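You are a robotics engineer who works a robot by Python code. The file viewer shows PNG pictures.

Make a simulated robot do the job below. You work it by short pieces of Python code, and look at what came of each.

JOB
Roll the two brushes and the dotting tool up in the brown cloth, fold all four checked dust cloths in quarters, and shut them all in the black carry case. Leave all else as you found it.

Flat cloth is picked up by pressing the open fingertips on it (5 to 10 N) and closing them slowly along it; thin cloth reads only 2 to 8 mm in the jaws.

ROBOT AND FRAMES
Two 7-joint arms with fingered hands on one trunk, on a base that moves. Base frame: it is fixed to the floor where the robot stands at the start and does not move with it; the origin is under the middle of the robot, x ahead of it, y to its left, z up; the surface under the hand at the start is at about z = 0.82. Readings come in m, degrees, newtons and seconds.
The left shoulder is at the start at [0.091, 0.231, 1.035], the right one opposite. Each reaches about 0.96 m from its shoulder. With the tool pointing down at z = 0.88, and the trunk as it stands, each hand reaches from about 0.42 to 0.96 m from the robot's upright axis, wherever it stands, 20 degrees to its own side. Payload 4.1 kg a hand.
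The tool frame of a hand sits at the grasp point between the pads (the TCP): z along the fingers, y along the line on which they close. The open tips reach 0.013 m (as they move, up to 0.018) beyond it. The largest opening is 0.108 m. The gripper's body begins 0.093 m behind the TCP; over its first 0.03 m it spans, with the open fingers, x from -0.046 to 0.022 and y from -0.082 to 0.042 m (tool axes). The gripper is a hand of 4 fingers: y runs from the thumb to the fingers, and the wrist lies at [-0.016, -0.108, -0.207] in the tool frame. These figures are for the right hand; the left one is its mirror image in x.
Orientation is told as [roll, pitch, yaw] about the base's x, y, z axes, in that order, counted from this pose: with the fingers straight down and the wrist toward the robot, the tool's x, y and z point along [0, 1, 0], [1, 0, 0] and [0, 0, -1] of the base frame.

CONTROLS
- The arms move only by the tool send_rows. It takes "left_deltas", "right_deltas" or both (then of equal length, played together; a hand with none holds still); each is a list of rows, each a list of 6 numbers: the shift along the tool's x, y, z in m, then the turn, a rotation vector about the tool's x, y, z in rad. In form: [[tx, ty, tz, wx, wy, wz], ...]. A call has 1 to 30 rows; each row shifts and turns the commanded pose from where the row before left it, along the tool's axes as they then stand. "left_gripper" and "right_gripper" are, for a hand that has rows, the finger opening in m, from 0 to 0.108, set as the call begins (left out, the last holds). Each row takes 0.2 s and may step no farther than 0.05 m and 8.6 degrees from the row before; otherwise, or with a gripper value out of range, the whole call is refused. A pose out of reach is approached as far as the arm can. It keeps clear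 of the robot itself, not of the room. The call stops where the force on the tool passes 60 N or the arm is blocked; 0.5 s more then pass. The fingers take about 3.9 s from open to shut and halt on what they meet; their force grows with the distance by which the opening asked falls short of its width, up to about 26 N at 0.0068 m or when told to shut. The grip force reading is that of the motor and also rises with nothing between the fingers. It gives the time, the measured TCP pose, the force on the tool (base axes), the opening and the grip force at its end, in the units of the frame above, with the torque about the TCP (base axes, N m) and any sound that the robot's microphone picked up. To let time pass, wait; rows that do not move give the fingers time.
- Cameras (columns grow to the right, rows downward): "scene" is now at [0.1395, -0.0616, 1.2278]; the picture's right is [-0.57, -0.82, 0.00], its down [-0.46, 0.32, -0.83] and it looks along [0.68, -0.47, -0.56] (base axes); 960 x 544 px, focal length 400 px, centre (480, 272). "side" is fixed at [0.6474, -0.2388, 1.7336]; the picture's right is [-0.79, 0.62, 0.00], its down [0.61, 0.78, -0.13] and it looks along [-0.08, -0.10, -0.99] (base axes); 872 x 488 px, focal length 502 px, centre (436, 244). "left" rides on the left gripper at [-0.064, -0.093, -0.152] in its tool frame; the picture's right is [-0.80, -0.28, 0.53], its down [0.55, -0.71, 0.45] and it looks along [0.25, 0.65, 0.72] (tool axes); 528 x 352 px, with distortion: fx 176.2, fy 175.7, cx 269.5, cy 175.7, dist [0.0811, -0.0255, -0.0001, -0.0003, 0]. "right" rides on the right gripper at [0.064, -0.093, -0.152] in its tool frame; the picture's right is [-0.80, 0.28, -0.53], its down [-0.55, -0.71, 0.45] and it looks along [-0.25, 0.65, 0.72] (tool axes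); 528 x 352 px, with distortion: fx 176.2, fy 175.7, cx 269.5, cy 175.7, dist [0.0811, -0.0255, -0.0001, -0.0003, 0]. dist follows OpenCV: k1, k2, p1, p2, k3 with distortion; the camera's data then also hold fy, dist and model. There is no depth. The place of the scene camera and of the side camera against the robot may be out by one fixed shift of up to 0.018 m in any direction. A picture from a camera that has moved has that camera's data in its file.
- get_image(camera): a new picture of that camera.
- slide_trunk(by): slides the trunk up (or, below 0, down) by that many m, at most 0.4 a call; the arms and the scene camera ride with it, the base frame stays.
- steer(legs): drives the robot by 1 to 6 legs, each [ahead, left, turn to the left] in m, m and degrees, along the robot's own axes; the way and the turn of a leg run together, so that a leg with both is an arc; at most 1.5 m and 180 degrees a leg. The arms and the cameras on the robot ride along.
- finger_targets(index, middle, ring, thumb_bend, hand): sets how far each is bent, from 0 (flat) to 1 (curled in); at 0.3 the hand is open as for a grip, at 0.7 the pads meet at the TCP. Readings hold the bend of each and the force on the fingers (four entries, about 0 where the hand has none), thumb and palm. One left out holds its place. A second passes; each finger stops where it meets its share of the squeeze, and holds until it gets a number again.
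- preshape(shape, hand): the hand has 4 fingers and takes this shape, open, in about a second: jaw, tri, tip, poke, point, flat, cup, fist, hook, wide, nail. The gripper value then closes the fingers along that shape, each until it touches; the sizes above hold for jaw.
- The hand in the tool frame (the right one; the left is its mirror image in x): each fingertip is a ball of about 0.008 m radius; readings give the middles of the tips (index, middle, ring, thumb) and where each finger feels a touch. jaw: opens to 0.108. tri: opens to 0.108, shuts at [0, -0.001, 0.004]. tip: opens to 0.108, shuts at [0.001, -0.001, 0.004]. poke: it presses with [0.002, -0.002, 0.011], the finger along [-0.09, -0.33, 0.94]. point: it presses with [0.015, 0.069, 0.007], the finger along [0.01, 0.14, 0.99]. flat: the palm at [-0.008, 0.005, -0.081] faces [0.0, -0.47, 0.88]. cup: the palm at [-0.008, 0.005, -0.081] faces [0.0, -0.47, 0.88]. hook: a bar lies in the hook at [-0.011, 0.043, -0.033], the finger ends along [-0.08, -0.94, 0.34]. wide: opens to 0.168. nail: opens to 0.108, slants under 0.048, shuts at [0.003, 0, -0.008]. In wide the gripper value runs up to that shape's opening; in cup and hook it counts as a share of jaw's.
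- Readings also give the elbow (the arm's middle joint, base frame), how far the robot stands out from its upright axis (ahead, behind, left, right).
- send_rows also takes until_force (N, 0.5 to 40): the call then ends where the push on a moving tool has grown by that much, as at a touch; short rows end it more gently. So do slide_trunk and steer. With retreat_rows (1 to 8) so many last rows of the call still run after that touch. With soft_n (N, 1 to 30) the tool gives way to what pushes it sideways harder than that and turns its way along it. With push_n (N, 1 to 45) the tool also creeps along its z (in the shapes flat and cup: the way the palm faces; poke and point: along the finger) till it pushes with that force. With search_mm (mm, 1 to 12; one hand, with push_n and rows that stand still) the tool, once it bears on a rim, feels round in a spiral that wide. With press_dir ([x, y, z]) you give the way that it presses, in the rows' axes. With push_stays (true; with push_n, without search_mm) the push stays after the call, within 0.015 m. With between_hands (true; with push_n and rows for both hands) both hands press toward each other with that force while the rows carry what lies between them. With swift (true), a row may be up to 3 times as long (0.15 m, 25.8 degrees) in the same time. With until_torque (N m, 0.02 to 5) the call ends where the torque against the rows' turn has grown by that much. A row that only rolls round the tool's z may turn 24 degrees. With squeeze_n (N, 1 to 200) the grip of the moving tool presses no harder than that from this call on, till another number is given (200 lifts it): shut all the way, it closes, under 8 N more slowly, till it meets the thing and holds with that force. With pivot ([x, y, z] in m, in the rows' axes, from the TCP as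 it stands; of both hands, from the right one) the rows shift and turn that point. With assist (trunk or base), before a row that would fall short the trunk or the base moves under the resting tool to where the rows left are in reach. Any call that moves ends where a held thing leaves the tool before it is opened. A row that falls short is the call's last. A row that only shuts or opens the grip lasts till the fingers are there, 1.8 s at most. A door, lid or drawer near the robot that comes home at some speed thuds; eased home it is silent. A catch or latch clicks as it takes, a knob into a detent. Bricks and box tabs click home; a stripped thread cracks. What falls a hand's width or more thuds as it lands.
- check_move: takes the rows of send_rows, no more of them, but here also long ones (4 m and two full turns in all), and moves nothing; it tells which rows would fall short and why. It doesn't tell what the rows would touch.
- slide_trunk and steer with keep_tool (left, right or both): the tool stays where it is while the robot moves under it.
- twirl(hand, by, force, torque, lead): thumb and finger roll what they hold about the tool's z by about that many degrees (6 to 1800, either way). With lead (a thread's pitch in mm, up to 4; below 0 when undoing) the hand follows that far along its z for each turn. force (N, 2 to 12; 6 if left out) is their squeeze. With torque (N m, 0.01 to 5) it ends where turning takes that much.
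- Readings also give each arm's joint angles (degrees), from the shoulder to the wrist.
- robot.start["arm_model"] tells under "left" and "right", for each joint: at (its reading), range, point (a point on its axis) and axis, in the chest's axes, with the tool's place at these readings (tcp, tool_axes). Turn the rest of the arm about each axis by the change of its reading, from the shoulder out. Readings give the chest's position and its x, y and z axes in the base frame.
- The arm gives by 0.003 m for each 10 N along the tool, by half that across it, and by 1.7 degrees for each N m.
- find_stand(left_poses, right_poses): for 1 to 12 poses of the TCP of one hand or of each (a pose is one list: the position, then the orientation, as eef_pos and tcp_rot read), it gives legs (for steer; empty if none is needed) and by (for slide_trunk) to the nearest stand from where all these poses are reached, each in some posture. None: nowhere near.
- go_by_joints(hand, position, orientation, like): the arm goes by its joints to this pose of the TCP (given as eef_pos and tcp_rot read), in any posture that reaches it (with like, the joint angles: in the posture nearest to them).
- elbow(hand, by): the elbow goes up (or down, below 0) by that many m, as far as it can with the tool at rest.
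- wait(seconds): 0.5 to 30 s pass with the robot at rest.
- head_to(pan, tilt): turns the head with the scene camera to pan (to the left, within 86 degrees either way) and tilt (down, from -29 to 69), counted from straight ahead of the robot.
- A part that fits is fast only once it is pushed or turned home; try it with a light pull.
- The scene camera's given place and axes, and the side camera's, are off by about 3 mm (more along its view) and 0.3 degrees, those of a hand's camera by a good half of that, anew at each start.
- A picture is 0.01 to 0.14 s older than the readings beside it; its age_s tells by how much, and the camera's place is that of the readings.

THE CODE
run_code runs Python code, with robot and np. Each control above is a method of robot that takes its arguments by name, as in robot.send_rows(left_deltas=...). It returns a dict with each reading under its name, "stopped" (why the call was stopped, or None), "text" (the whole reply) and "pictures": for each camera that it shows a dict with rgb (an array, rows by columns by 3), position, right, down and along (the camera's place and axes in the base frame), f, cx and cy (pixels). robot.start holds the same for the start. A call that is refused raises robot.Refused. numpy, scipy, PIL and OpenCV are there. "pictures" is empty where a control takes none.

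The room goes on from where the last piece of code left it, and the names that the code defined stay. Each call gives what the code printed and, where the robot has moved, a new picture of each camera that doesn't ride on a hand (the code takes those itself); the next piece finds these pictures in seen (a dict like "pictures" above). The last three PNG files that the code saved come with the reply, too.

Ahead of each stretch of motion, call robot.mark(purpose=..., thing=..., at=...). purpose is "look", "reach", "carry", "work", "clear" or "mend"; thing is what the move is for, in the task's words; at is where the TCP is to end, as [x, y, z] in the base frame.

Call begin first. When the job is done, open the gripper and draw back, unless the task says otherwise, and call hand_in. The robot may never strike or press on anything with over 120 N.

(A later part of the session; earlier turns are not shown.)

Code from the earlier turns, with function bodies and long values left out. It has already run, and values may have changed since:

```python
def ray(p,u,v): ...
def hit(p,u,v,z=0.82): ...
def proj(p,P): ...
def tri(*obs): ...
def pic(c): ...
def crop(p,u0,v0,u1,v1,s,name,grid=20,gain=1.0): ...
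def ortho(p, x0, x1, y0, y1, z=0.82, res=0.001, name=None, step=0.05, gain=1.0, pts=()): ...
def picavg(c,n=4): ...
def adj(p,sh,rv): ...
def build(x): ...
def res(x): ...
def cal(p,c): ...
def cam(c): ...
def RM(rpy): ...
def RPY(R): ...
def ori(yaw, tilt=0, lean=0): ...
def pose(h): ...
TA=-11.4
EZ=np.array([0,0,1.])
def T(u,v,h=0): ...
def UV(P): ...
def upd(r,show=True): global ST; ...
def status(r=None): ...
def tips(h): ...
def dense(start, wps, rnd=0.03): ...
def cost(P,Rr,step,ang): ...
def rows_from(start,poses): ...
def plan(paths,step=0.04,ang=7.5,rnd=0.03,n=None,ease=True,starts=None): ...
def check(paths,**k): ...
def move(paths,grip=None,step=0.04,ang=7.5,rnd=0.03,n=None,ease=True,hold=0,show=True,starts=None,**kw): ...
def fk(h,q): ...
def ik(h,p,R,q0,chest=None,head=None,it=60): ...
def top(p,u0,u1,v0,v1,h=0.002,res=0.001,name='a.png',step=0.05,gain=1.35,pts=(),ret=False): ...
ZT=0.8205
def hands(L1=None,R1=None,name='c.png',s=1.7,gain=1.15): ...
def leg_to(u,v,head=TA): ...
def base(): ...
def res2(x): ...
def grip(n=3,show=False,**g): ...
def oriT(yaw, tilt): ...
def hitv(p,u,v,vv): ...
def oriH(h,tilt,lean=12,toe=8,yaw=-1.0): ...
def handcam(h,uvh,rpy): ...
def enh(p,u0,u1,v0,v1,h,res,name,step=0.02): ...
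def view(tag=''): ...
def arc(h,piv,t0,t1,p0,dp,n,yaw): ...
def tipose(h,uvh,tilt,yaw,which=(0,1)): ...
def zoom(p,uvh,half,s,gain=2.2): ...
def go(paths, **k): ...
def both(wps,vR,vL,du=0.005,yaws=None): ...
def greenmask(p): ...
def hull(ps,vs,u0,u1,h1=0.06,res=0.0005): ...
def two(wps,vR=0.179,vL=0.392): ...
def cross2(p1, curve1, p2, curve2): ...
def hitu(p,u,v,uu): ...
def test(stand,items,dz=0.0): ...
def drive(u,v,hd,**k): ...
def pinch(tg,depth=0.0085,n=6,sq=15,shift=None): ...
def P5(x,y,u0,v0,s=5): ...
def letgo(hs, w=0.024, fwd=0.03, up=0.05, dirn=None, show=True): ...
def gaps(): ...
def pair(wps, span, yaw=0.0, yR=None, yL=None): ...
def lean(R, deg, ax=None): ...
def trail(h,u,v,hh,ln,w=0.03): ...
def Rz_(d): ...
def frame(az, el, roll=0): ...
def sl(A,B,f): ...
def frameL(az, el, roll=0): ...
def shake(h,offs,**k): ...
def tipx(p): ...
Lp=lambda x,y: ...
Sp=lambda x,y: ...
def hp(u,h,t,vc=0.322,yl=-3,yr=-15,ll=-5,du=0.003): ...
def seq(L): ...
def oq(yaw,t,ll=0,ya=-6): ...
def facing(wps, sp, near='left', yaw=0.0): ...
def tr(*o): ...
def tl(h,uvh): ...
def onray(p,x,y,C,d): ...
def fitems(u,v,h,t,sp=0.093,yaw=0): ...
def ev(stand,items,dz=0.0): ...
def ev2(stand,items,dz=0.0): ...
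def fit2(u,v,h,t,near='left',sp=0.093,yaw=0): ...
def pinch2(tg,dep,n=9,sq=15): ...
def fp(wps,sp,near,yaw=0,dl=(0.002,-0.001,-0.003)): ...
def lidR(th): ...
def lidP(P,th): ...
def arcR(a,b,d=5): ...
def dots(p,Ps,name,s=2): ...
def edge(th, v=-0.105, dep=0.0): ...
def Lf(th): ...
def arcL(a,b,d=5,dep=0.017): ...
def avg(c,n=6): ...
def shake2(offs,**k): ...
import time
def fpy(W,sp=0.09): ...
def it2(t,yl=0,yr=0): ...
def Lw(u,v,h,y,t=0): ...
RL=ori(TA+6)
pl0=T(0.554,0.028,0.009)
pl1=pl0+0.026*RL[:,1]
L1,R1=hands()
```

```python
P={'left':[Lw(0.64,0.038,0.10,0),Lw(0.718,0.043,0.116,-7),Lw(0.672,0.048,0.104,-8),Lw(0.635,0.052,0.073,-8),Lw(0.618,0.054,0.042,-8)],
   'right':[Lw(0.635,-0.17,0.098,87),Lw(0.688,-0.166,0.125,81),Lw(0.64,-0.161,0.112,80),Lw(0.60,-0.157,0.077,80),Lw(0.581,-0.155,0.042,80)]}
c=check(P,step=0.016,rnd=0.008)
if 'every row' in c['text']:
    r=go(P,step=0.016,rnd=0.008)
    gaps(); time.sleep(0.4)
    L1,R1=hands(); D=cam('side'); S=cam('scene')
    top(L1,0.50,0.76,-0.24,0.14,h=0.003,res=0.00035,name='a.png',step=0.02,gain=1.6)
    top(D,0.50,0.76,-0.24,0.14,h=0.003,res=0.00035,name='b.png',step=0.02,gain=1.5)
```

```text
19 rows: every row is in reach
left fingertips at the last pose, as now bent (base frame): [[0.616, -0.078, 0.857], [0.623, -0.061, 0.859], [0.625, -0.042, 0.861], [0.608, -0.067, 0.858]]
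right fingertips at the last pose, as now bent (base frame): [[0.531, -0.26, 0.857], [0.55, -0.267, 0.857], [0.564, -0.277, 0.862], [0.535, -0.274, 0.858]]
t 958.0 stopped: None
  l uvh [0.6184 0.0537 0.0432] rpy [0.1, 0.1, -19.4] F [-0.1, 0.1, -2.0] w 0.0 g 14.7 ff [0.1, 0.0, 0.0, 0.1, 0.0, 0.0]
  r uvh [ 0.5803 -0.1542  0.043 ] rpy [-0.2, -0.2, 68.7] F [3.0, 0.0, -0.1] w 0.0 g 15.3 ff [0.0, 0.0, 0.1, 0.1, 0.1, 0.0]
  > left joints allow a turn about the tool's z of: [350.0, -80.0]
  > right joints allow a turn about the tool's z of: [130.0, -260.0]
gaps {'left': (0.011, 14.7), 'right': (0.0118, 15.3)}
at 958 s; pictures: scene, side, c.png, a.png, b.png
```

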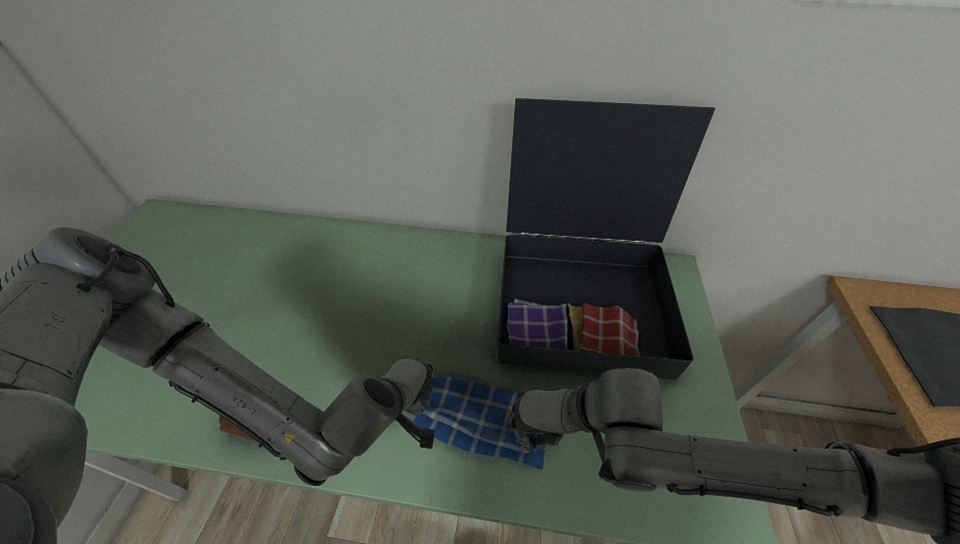

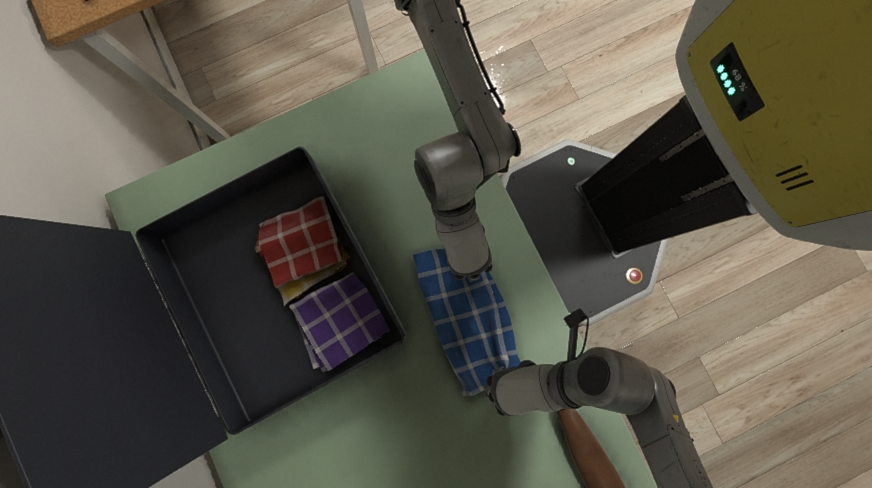

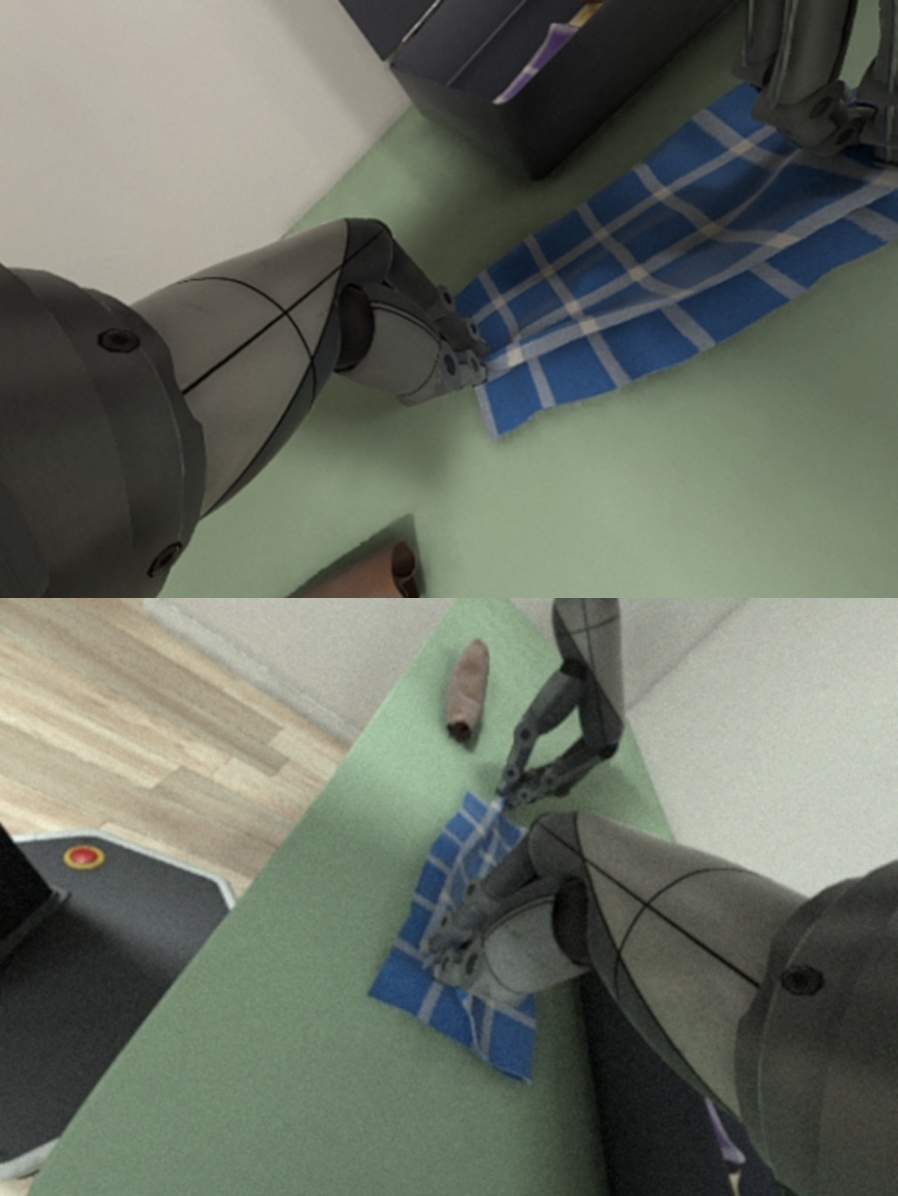

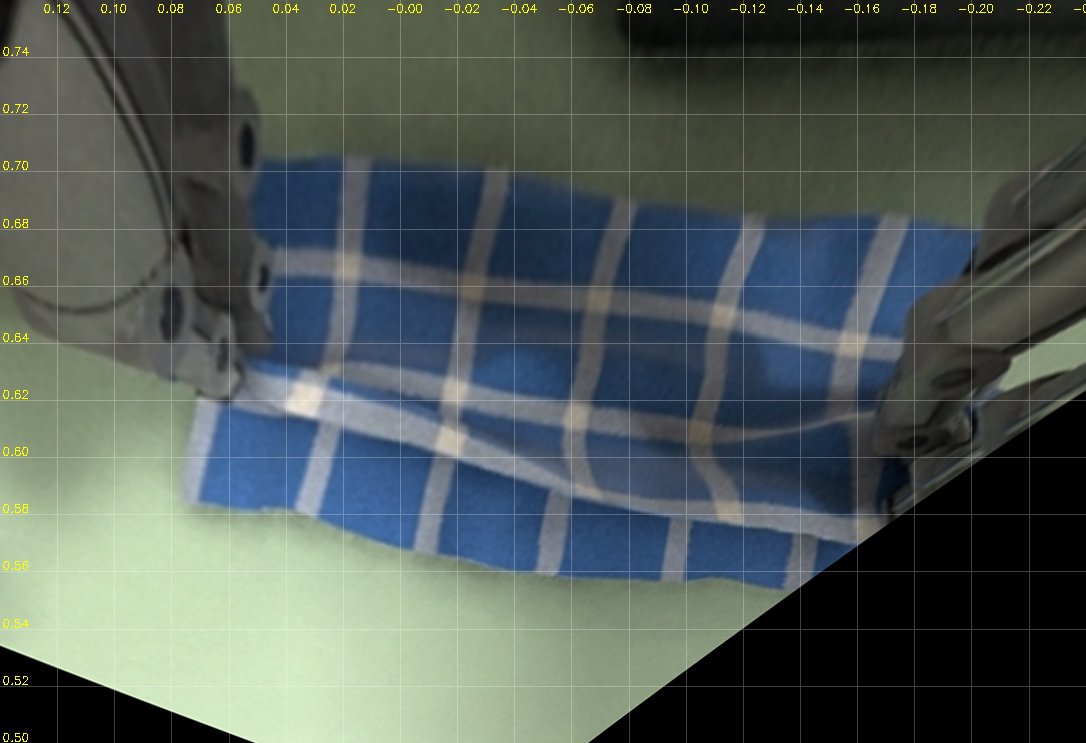

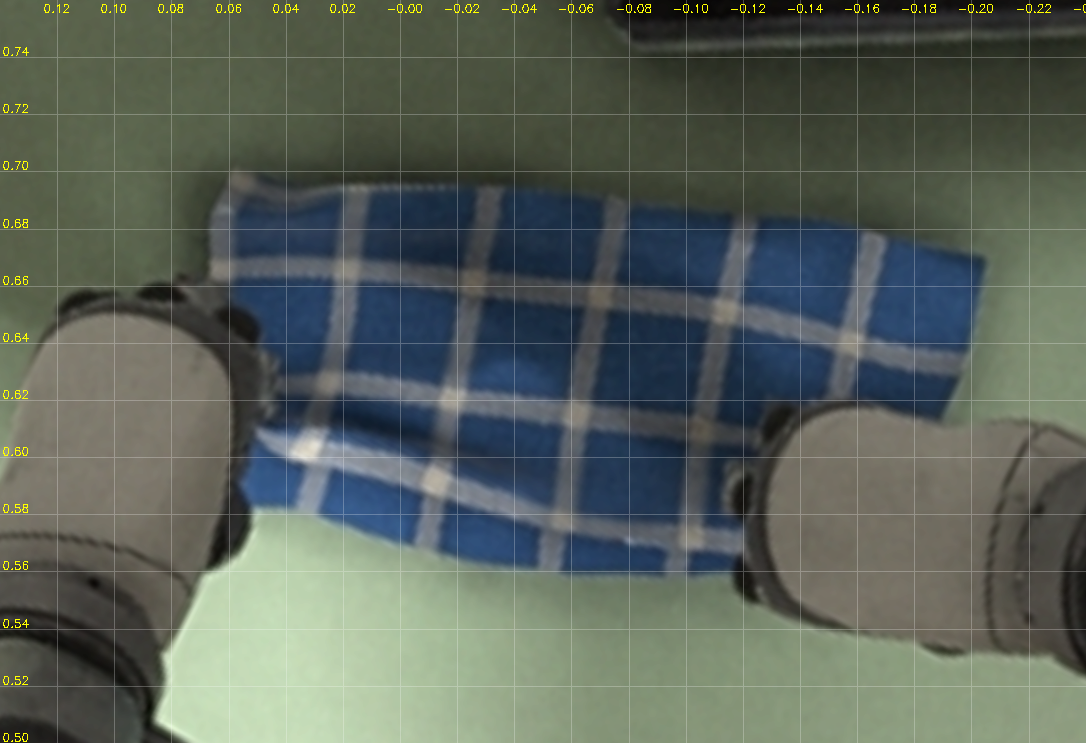

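```python
r=go({'left':[Lw(0.611,0.052,0.02,-8)],'right':[Lw(0.572,-0.155,0.02,80)]},step=0.008,show=False)
r=grip(n=5,left=0.028,right=0.028)
r=go({'left':[Lw(0.60,0.053,0.036,-8),Lw(0.595,0.055,0.075,-10),Lw(0.60,0.06,0.11,-45)],'right':[Lw(0.572,-0.165,0.036,80),Lw(0.575,-0.168,0.075,80),Lw(0.62,-0.165,0.11,81)]},step=0.018,rnd=0.012)
time.sleep(0.3)
L1,R1=hands(); D=cam('side'); S=avg('scene',3)
top(S,0.50,0.76,-0.24,0.14,h=0.005,res=0.00035,name='a.png',step=0.02,gain=1.9)
top(L1,0.50,0.76,-0.24,0.14,h=0.005,res=0.00035,name='b.png',step=0.02,gain=1.6)
```

```text
t 963.4 stopped: None
  l uvh [0.6    0.0603 0.1113] rpy [0.1, -0.1, -56.7] F [-0.8, -0.2, -3.8] w 0.027 g 0.1 ff [0.0, 0.0, 0.1, 0.1, 0.1, 0.1]
  r uvh [ 0.6189 -0.1643  0.1109] rpy [-0.1, -0.1, 69.1] F [0.9, 0.0, -2.6] w 0.027 g 0.1 ff [0.1, 0.1, 0.0, 0.0, 0.1, 0.0]
  > left joints allow a turn about the tool's z of: [310.0, -100.0]
  > right joints allow a turn about the tool's z of: [130.0, -260.0]
at 963 s; pictures: scene, side, c.png, a.png, b.png
```

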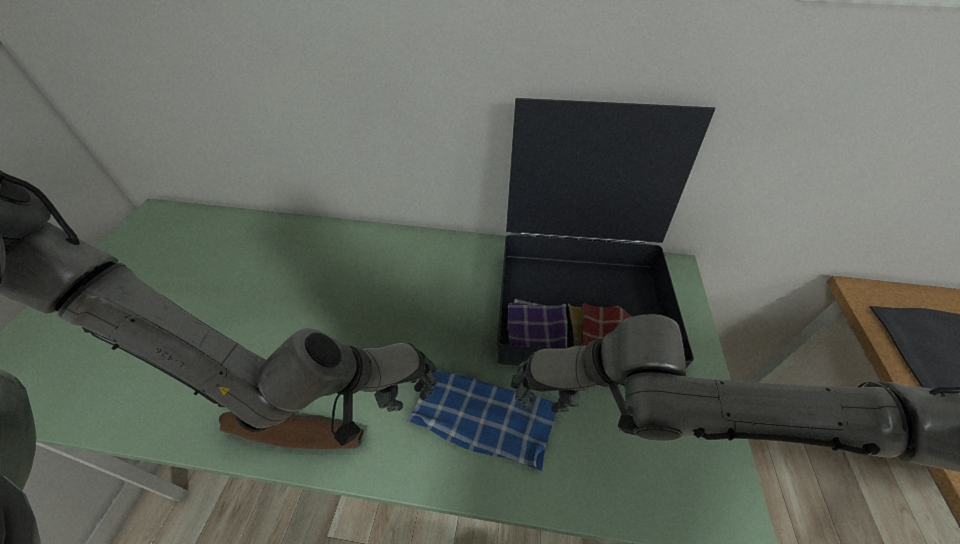

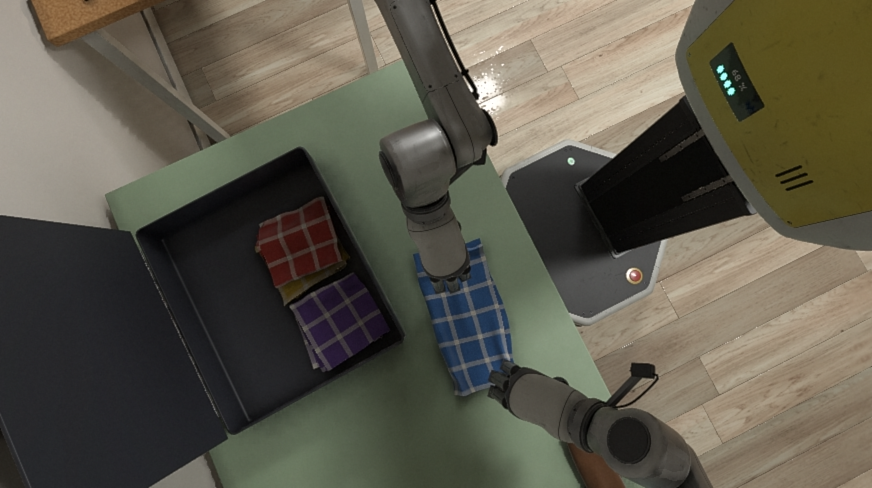

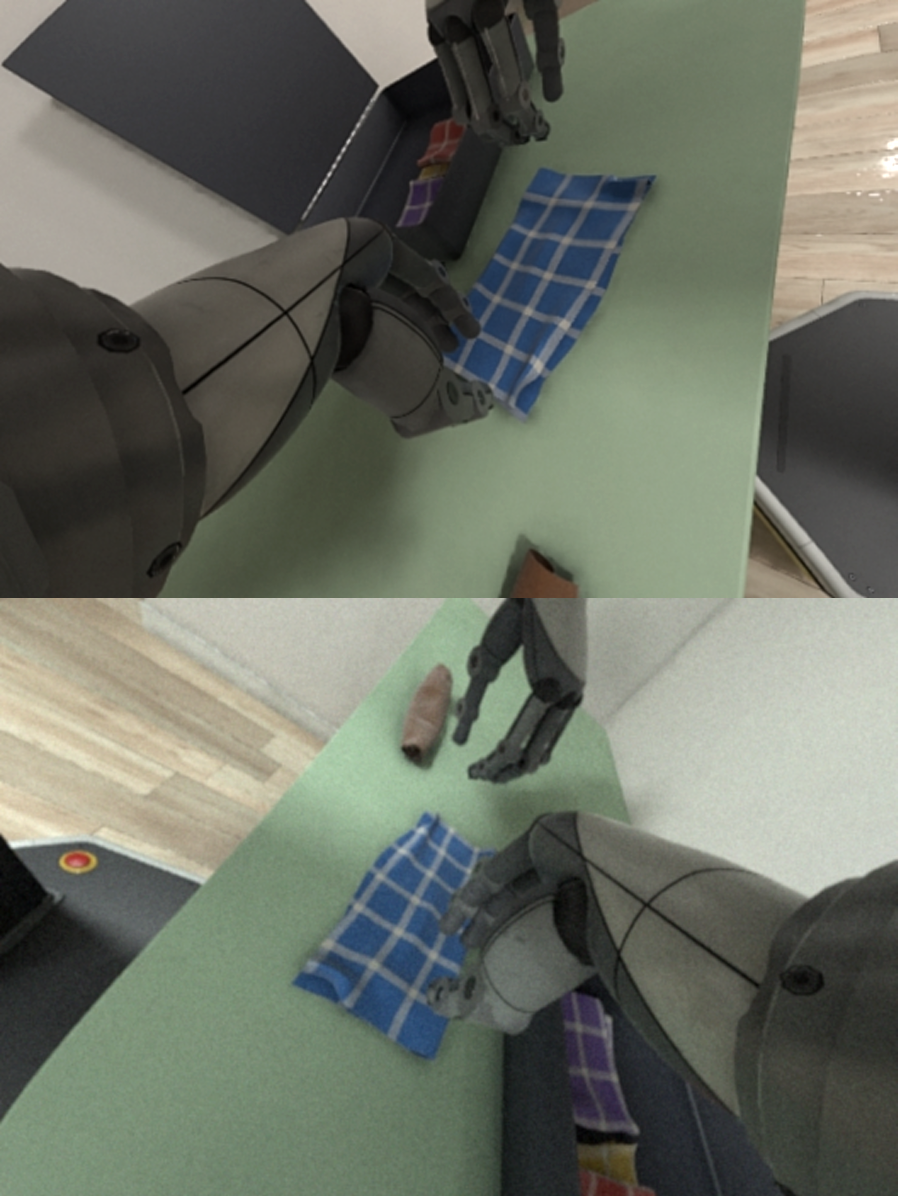

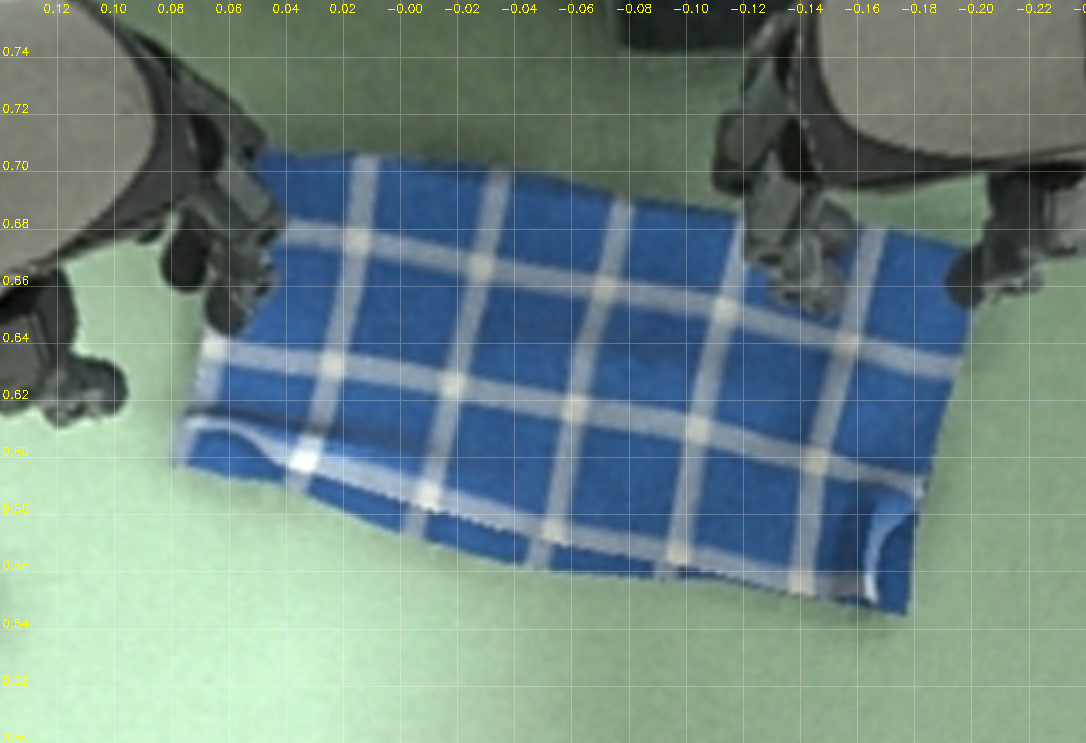

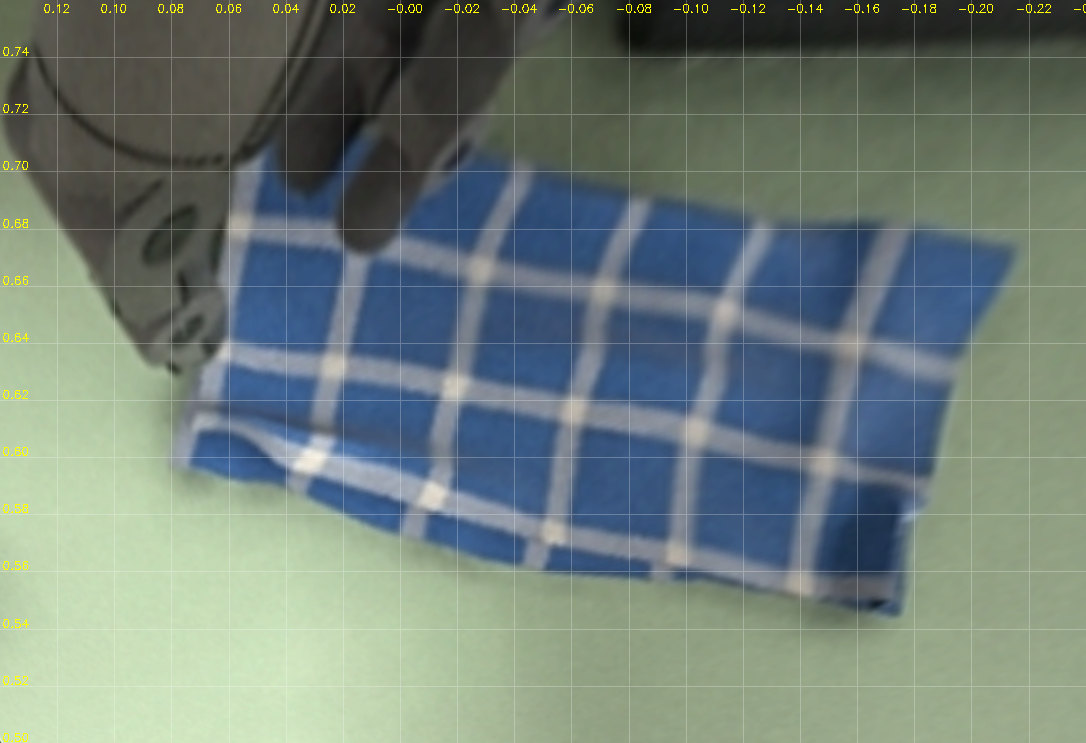

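```python
P={'left':[Lw(0.592,0.02,0.10,-85),Lw(0.587,-0.04,0.07,-102),Lw(0.588,-0.049,0.04,-102)],'right':[Lw(0.655,-0.13,0.10,79),Lw(0.672,-0.075,0.07,78),Lw(0.673,-0.068,0.043,78)]}
c=check(P,step=0.025,rnd=0.02)
if 'every row' in c['text']:
    robot.mark(purpose='work',thing='blue checked dust cloth (second fold)',at=T(0.63,-0.058,0.008).tolist())
    r=go(P,step=0.025,rnd=0.02,grip={'left':0.046,'right':0.046})
    L1,R1=hands()
    top(L1,0.53,0.73,-0.16,0.04,h=0.005,res=0.00028,name='a.png',step=0.01,gain=1.6)
```

```text
11 rows: every row is in reach
left fingertips at the last pose, as now bent (base frame): [[0.551, -0.18, 0.856], [0.568, -0.189, 0.856], [0.583, -0.195, 0.86], [0.577, -0.144, 0.857]]
right fingertips at the last pose, as now bent (base frame): [[0.646, -0.177, 0.859], [0.663, -0.183, 0.859], [0.68, -0.19, 0.863], [0.639, -0.221, 0.86]]
t 966.1 stopped: None
  l uvh [ 0.5886 -0.0486  0.0414] rpy [-0.1, -0.1, -113.6] F [0.2, -0.2, -3.8] w 0.0446 g 0.0 ff [0.0, 0.0, 0.0, 0.0, 0.0, 0.0]
  r uvh [ 0.6731 -0.0674  0.0445] rpy [-0.2, 0.1, 66.7] F [1.6, -0.9, 0.2] w 0.0431 g 0.1 ff [0.1, 0.0, 0.1, 0.0, 0.0, 0.1]
  > left joints allow a turn about the tool's z of: [80.0, -140.0]
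  > right joints allow a turn about the tool's z of: [80.0, -130.0]
at 966 s; pictures: scene, side, c.png, a.png
```

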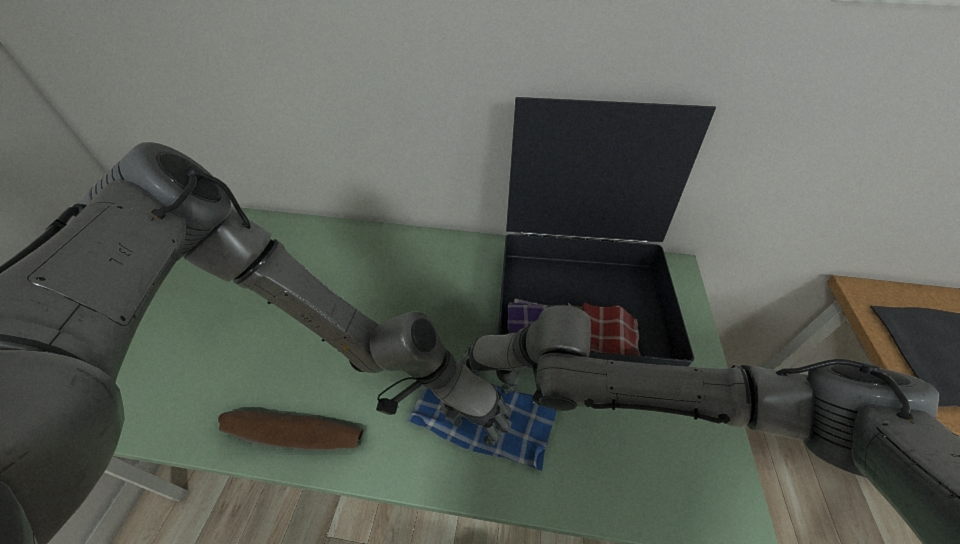

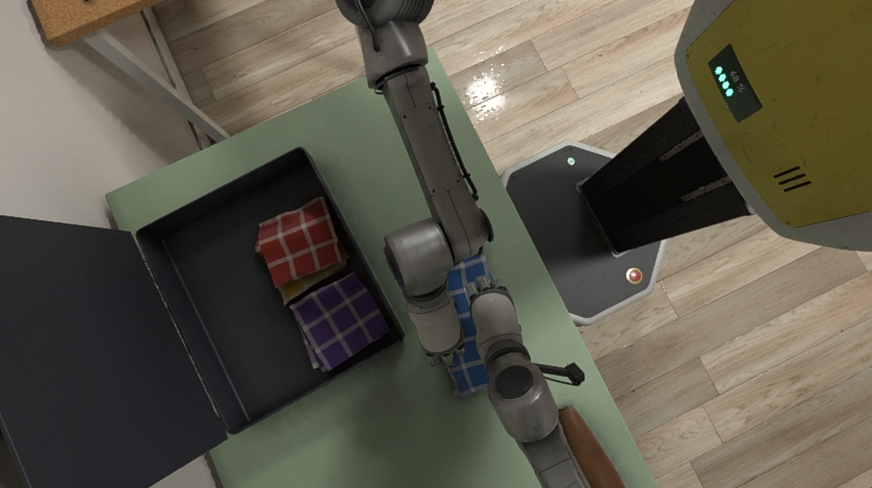

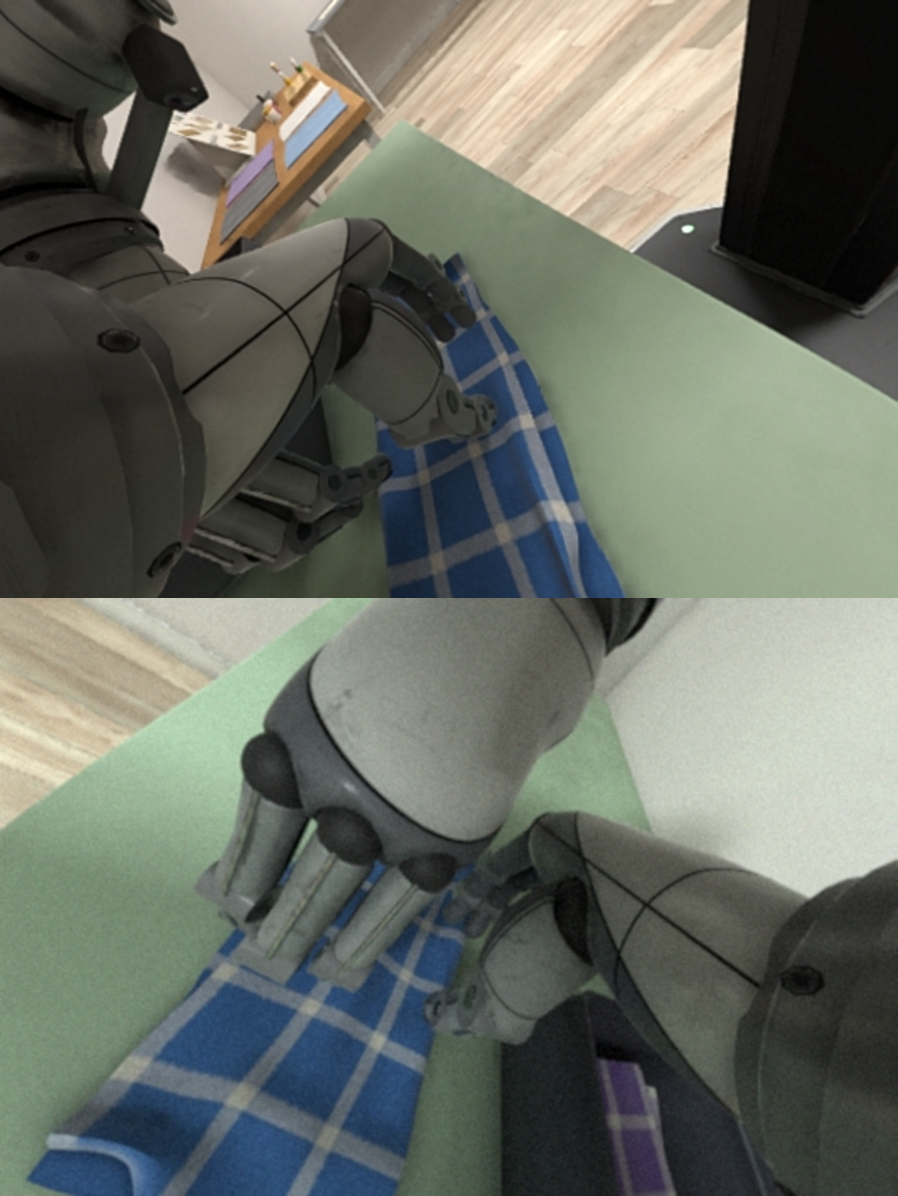

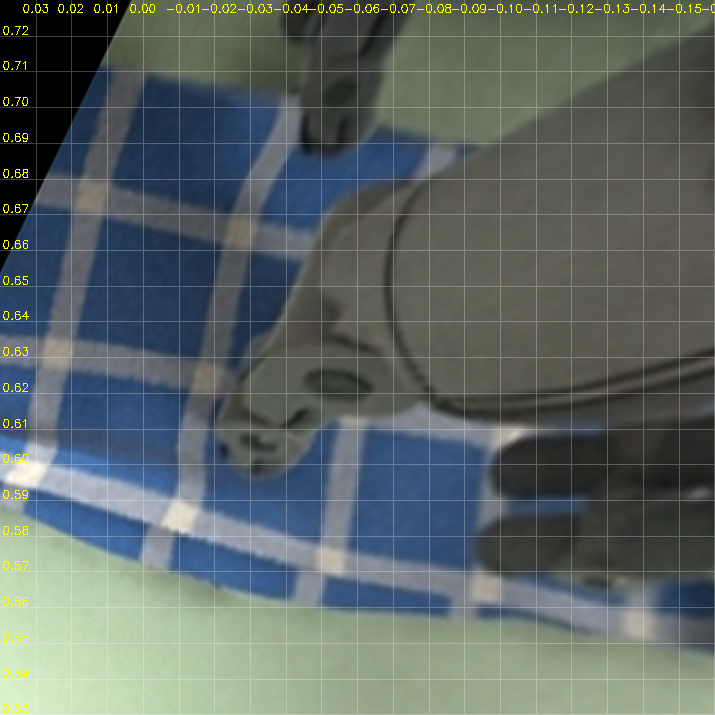

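```python
RL=ori(TA-102); RR=ori(TA+78)
g=pinch2({'left':(0.589,-0.048,RL),'right':(0.674,-0.068,RR)},{'left':0.008,'right':0.0095},n=10)
L1,R1=hands(name='b.png')
if min(g.values())>0.0145:
    P=fpy([(0.631,-0.057,0.05,0,-13),(0.633,-0.055,0.12,0,-12),(0.64,-0.04,0.17,0,-9),(0.68,0.01,0.18,0,-3)],sp=0.088)
    c=check(P,step=0.018,rnd=0.02)
    if 'every row' in c['text']:
        r=go(P,step=0.018,rnd=0.02)
        gaps(); time.sleep(0.8)
        L1,R1=hands(); S=avg('scene',2)
        x,y=proj(S,T(0.65,0.01,0.11))[:2]; x=int(x);y=int(y)
        crop(S,x-45,y-50,x+45,y+45,8,'a.png',gain=1.9)
```

```text
t 968.1 stopped: None
  l uvh [ 0.5892 -0.0487  0.0133] rpy [0.0, -0.4, -113.5] F [0.1, 1.0, 6.7] w 0.0453 g 0.1 ff [0.0, 0.0, 0.0, 0.0, 0.0, 0.0]
  r uvh [ 0.6745 -0.0665  0.0137] rpy [-0.3, -0.1, 66.7] F [0.4, -0.6, 7.9] w 0.044 g 0.0 ff [0.0, 0.0, 0.0, 0.0, 0.1, 0.1]
  > left joints allow a turn about the tool's z of: [80.0, -140.0]
  > right joints allow a turn about the tool's z of: [80.0, -130.0]
t 972.8 stopped: None
  l uvh [ 0.5903 -0.0487  0.0135] rpy [0.0, -0.3, -113.6] F [2.8, 0.4, 5.4] w 0.0 g 15.6 ff [0.1, 0.1, 0.0, 0.0, 0.0, 0.0]
  r uvh [ 0.6739 -0.0656  0.014 ] rpy [-0.3, -0.1, 66.7] F [-0.6, 1.0, 6.6] w 0.0 g 14.9 ff [0.1, 0.0, 0.1, 0.1, 0.0, 0.0]
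  > left joints allow a turn about the tool's z of: [80.0, -140.0]
  > right joints allow a turn about the tool's z of: [80.0, -130.0]
{'left': 0.0164, 'right': 0.0165}
14 rows: every row is in reach
left fingertips at the last pose, as now bent (base frame): [[0.617, -0.118, 0.99], [0.633, -0.123, 0.991], [0.653, -0.124, 0.994], [0.628, -0.104, 0.991]]
right fingertips at the last pose, as now bent (base frame): [[0.705, -0.131, 0.992], [0.722, -0.136, 0.992], [0.738, -0.145, 0.997], [0.708, -0.149, 0.994]]
t 976.8 stopped: None
  l uvh [0.6387 0.0116 0.1789] rpy [-0.1, -0.2, -104.8] F [1.6, -0.5, -4.8] w 0.0 g 14.6 ff [0.0, 0.1, 0.1, 0.1, 0.0, 0.0]
  r uvh [0.724  0.0077 0.1813] rpy [-0.2, 0.1, 75.2] F [-0.6, -0.4, -2.3] w 0.0 g 14.9 ff [0.0, 0.1, 0.0, 0.1, 0.0, 0.0]
  > left joints allow a turn about the tool's z of: [80.0, -150.0]
  > right joints allow a turn about the tool's z of: [80.0, -130.0]
gaps {'left': (0.0151, 14.6), 'right': (0.0165, 14.9)}
at 977 s; pictures: scene, side, b.png, c.png, a.png
```

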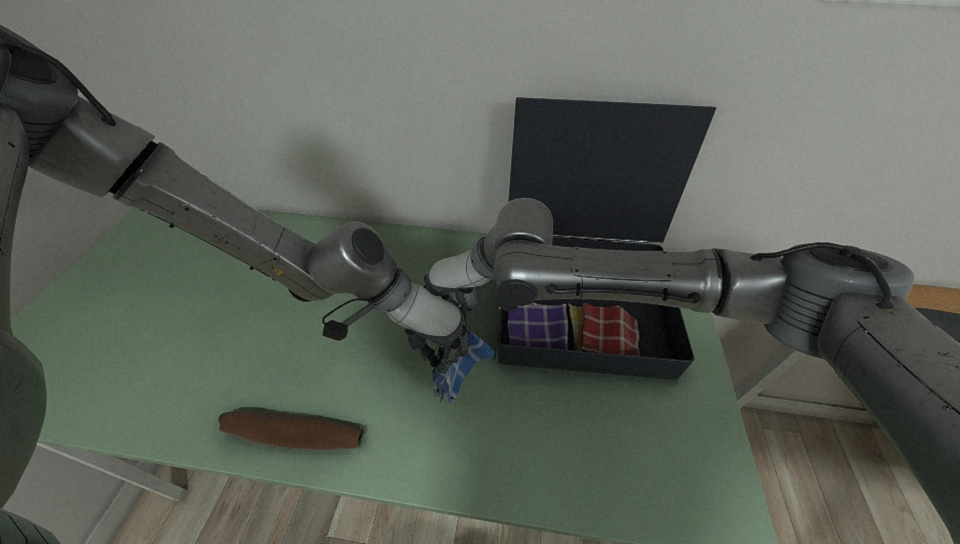

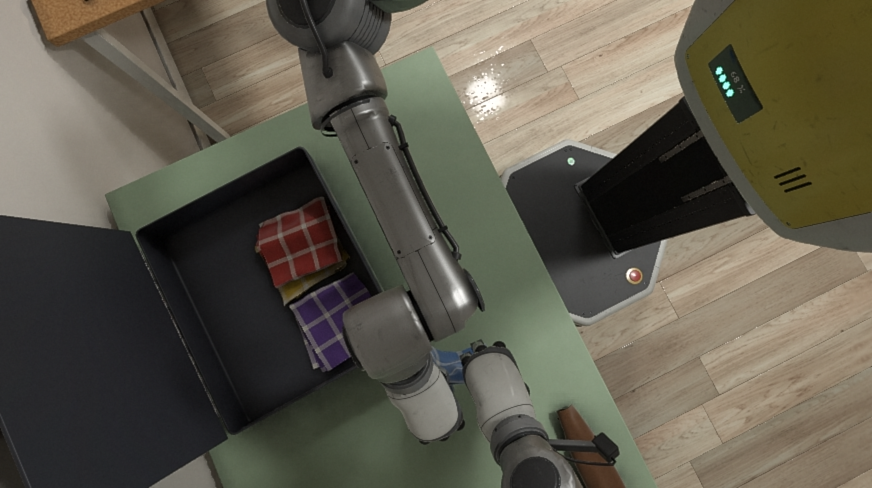

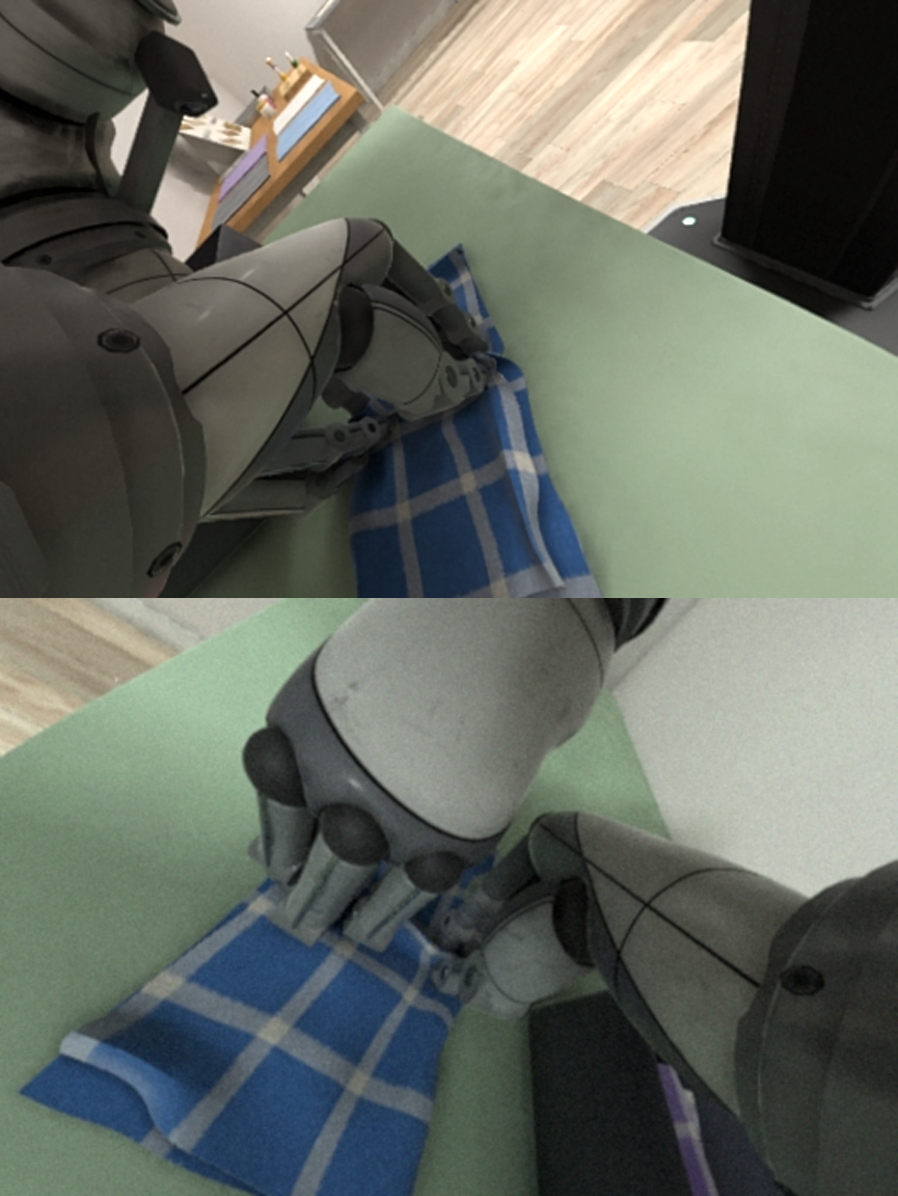

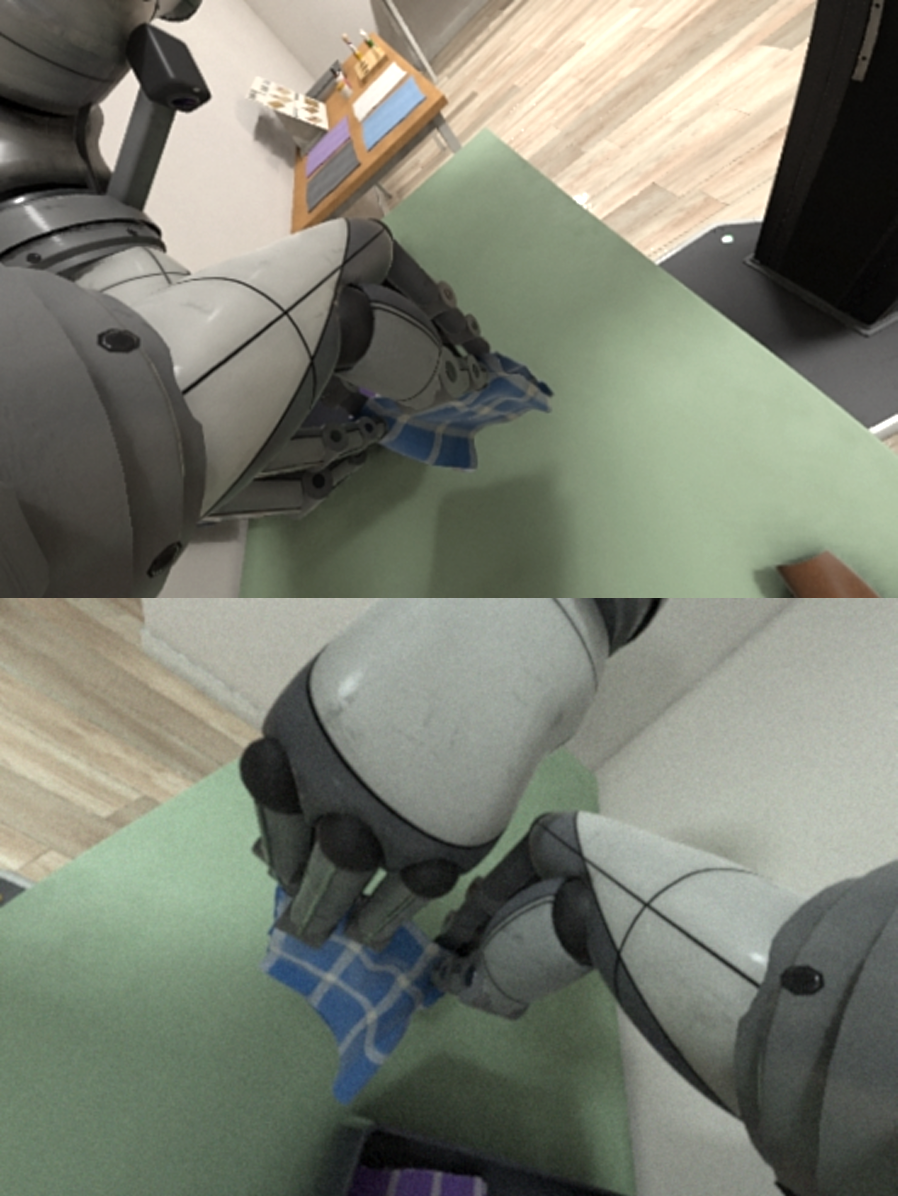

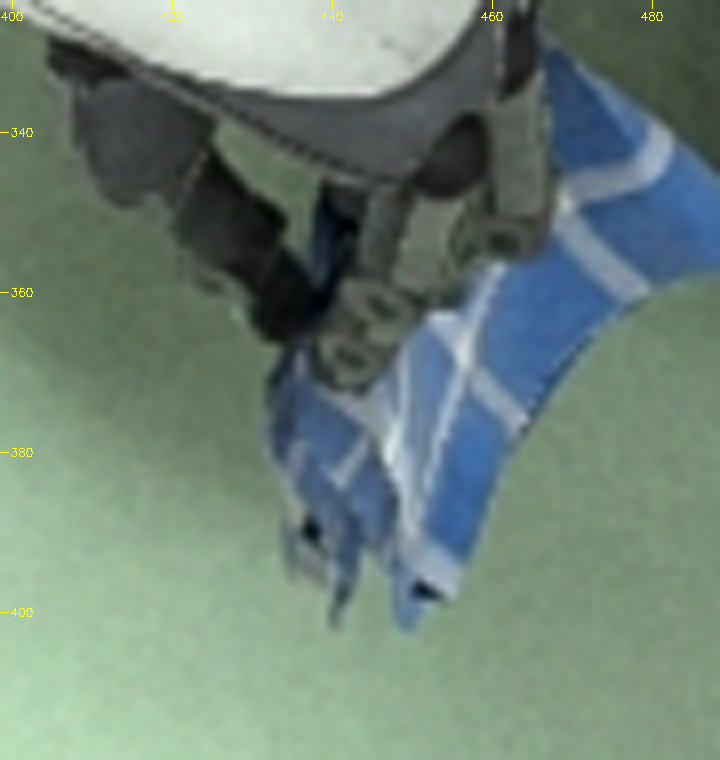

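```python
print('splayed far corner'); tr((S,493,355),(R1,203,296))
print('near corners'); tr((S,449,402),(L1,324,231)); tr((S,440,402),(L1,323,241))
WB=[(0.76,0.03,0.17,-5,0),(0.842,0.02,0.155,-12,2),(0.842,-0.05,0.148,-14,2),(0.842,-0.105,0.145,-14,2),(0.842,-0.15,0.115,-14,2),(0.842,-0.18,0.085,-14,2),(0.842,-0.199,0.062,-14,2),(0.842,-0.211,0.045,-14,2)]
P=fpy(WB,0.088)
c=check(P,step=0.018,rnd=0.025)
```

```text
splayed far corner
[ 0.729 -0.068  0.06 ] [0.0003 0.0003]
near corners
[0.627 0.005 0.039] [0.004 0.004]
[0.632 0.019 0.037] [0.0022 0.0022]
25 rows: every row is in reach
left fingertips at the last pose, as now bent (base frame): [[0.734, -0.369, 0.855], [0.754, -0.372, 0.856], [0.771, -0.372, 0.861], [0.744, -0.356, 0.86]]
right fingertips at the last pose, as now bent (base frame): [[0.821, -0.372, 0.861], [0.838, -0.376, 0.861], [0.855, -0.384, 0.865], [0.826, -0.39, 0.859]]
at 977 s; pictures: scene, side
```

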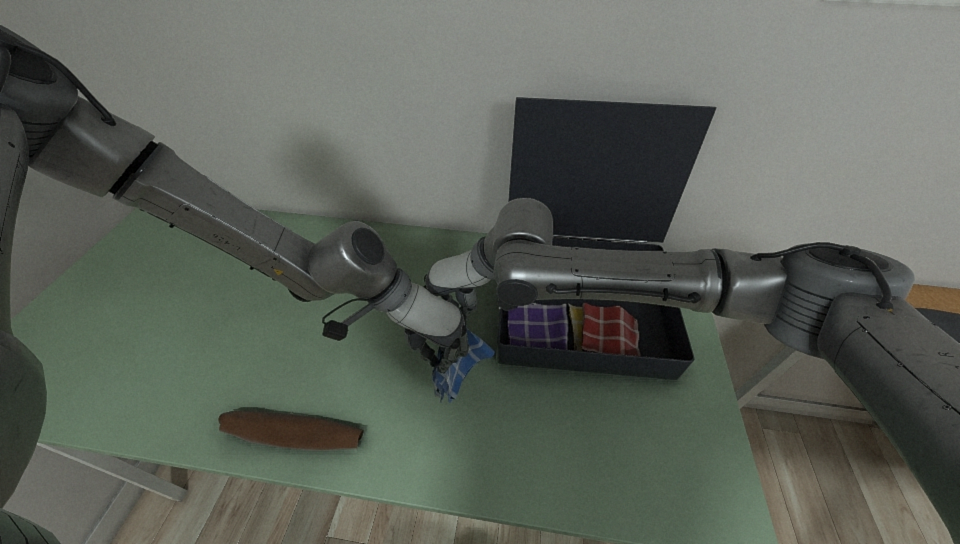

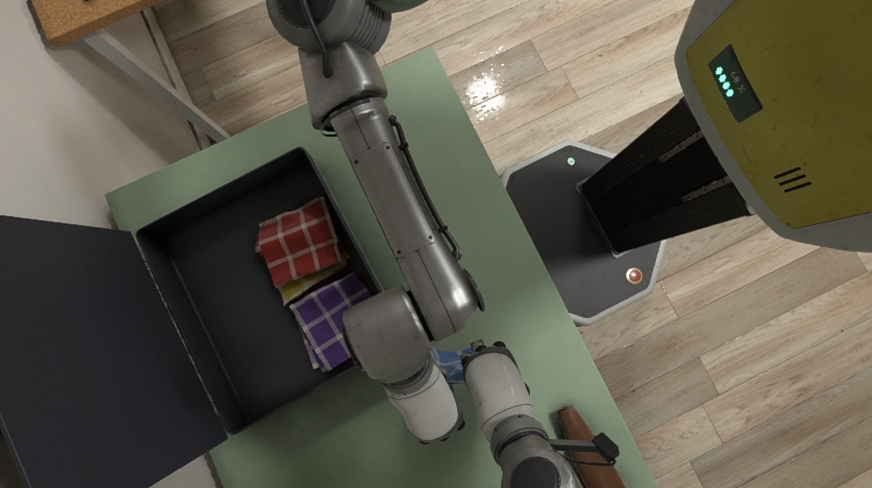

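```python
WB=[(0.70,0.055,0.178,-3,-1),(0.835,0.05,0.162,-12,2),(0.842,-0.05,0.152,-14,2),(0.842,-0.105,0.147,-14,2),(0.842,-0.15,0.117,-14,2),(0.842,-0.181,0.086,-14,2),(0.842,-0.2,0.062,-14,2),(0.842,-0.213,0.045,-14,2)]
robot.mark(purpose='carry',thing='blue checked dust cloth (folded)',at=T(0.842,-0.213,0.045).tolist())
P=fpy(WB,0.088)
c=check(P,step=0.018,rnd=0.025)
if 'every row' in c['text']:
    r=go(P,step=0.018,rnd=0.025)
    gaps(); time.sleep(0.4)
    L1,R1=hands(gain=1.5); S=avg('scene',2)
    x,y=proj(S,T(0.84,-0.15,0.02))[:2]; x=int(x);y=int(y)
    crop(S,x-55,y-45,x+55,y+45,8,'a.png',gain=2.2)
```

```text
28 rows: every row is in reach
left fingertips at the last pose, as now bent (base frame): [[0.733, -0.37, 0.855], [0.753, -0.374, 0.856], [0.77, -0.374, 0.861], [0.743, -0.358, 0.86]]
right fingertips at the last pose, as now bent (base frame): [[0.821, -0.374, 0.861], [0.837, -0.378, 0.861], [0.854, -0.386, 0.865], [0.825, -0.392, 0.859]]
t 983.2 stopped: None
  l uvh [ 0.8003 -0.2173  0.0428] rpy [0.2, 14.0, -99.6] F [1.9, -1.7, -5.5] w 0.0 g 15.0 ff [0.0, 0.0, 0.0, 0.1, 0.0, 0.0]
  r uvh [ 0.8866 -0.2134  0.045 ] rpy [0.2, -14.2, 80.4] F [1.0, 1.4, -0.9] w 0.0 g 15.3 ff [0.1, 0.1, 0.0, 0.0, 0.0, 0.0]
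  > left joints allow a turn about the tool's z of: [20.0, -20.0]
  > right joints allow a turn about the tool's z of: [30.0, 0.0]
gaps {'left': (0.0151, 15.0), 'right': (0.0146, 15.3)}
at 983 s; pictures: scene, side, c.png, a.png
```

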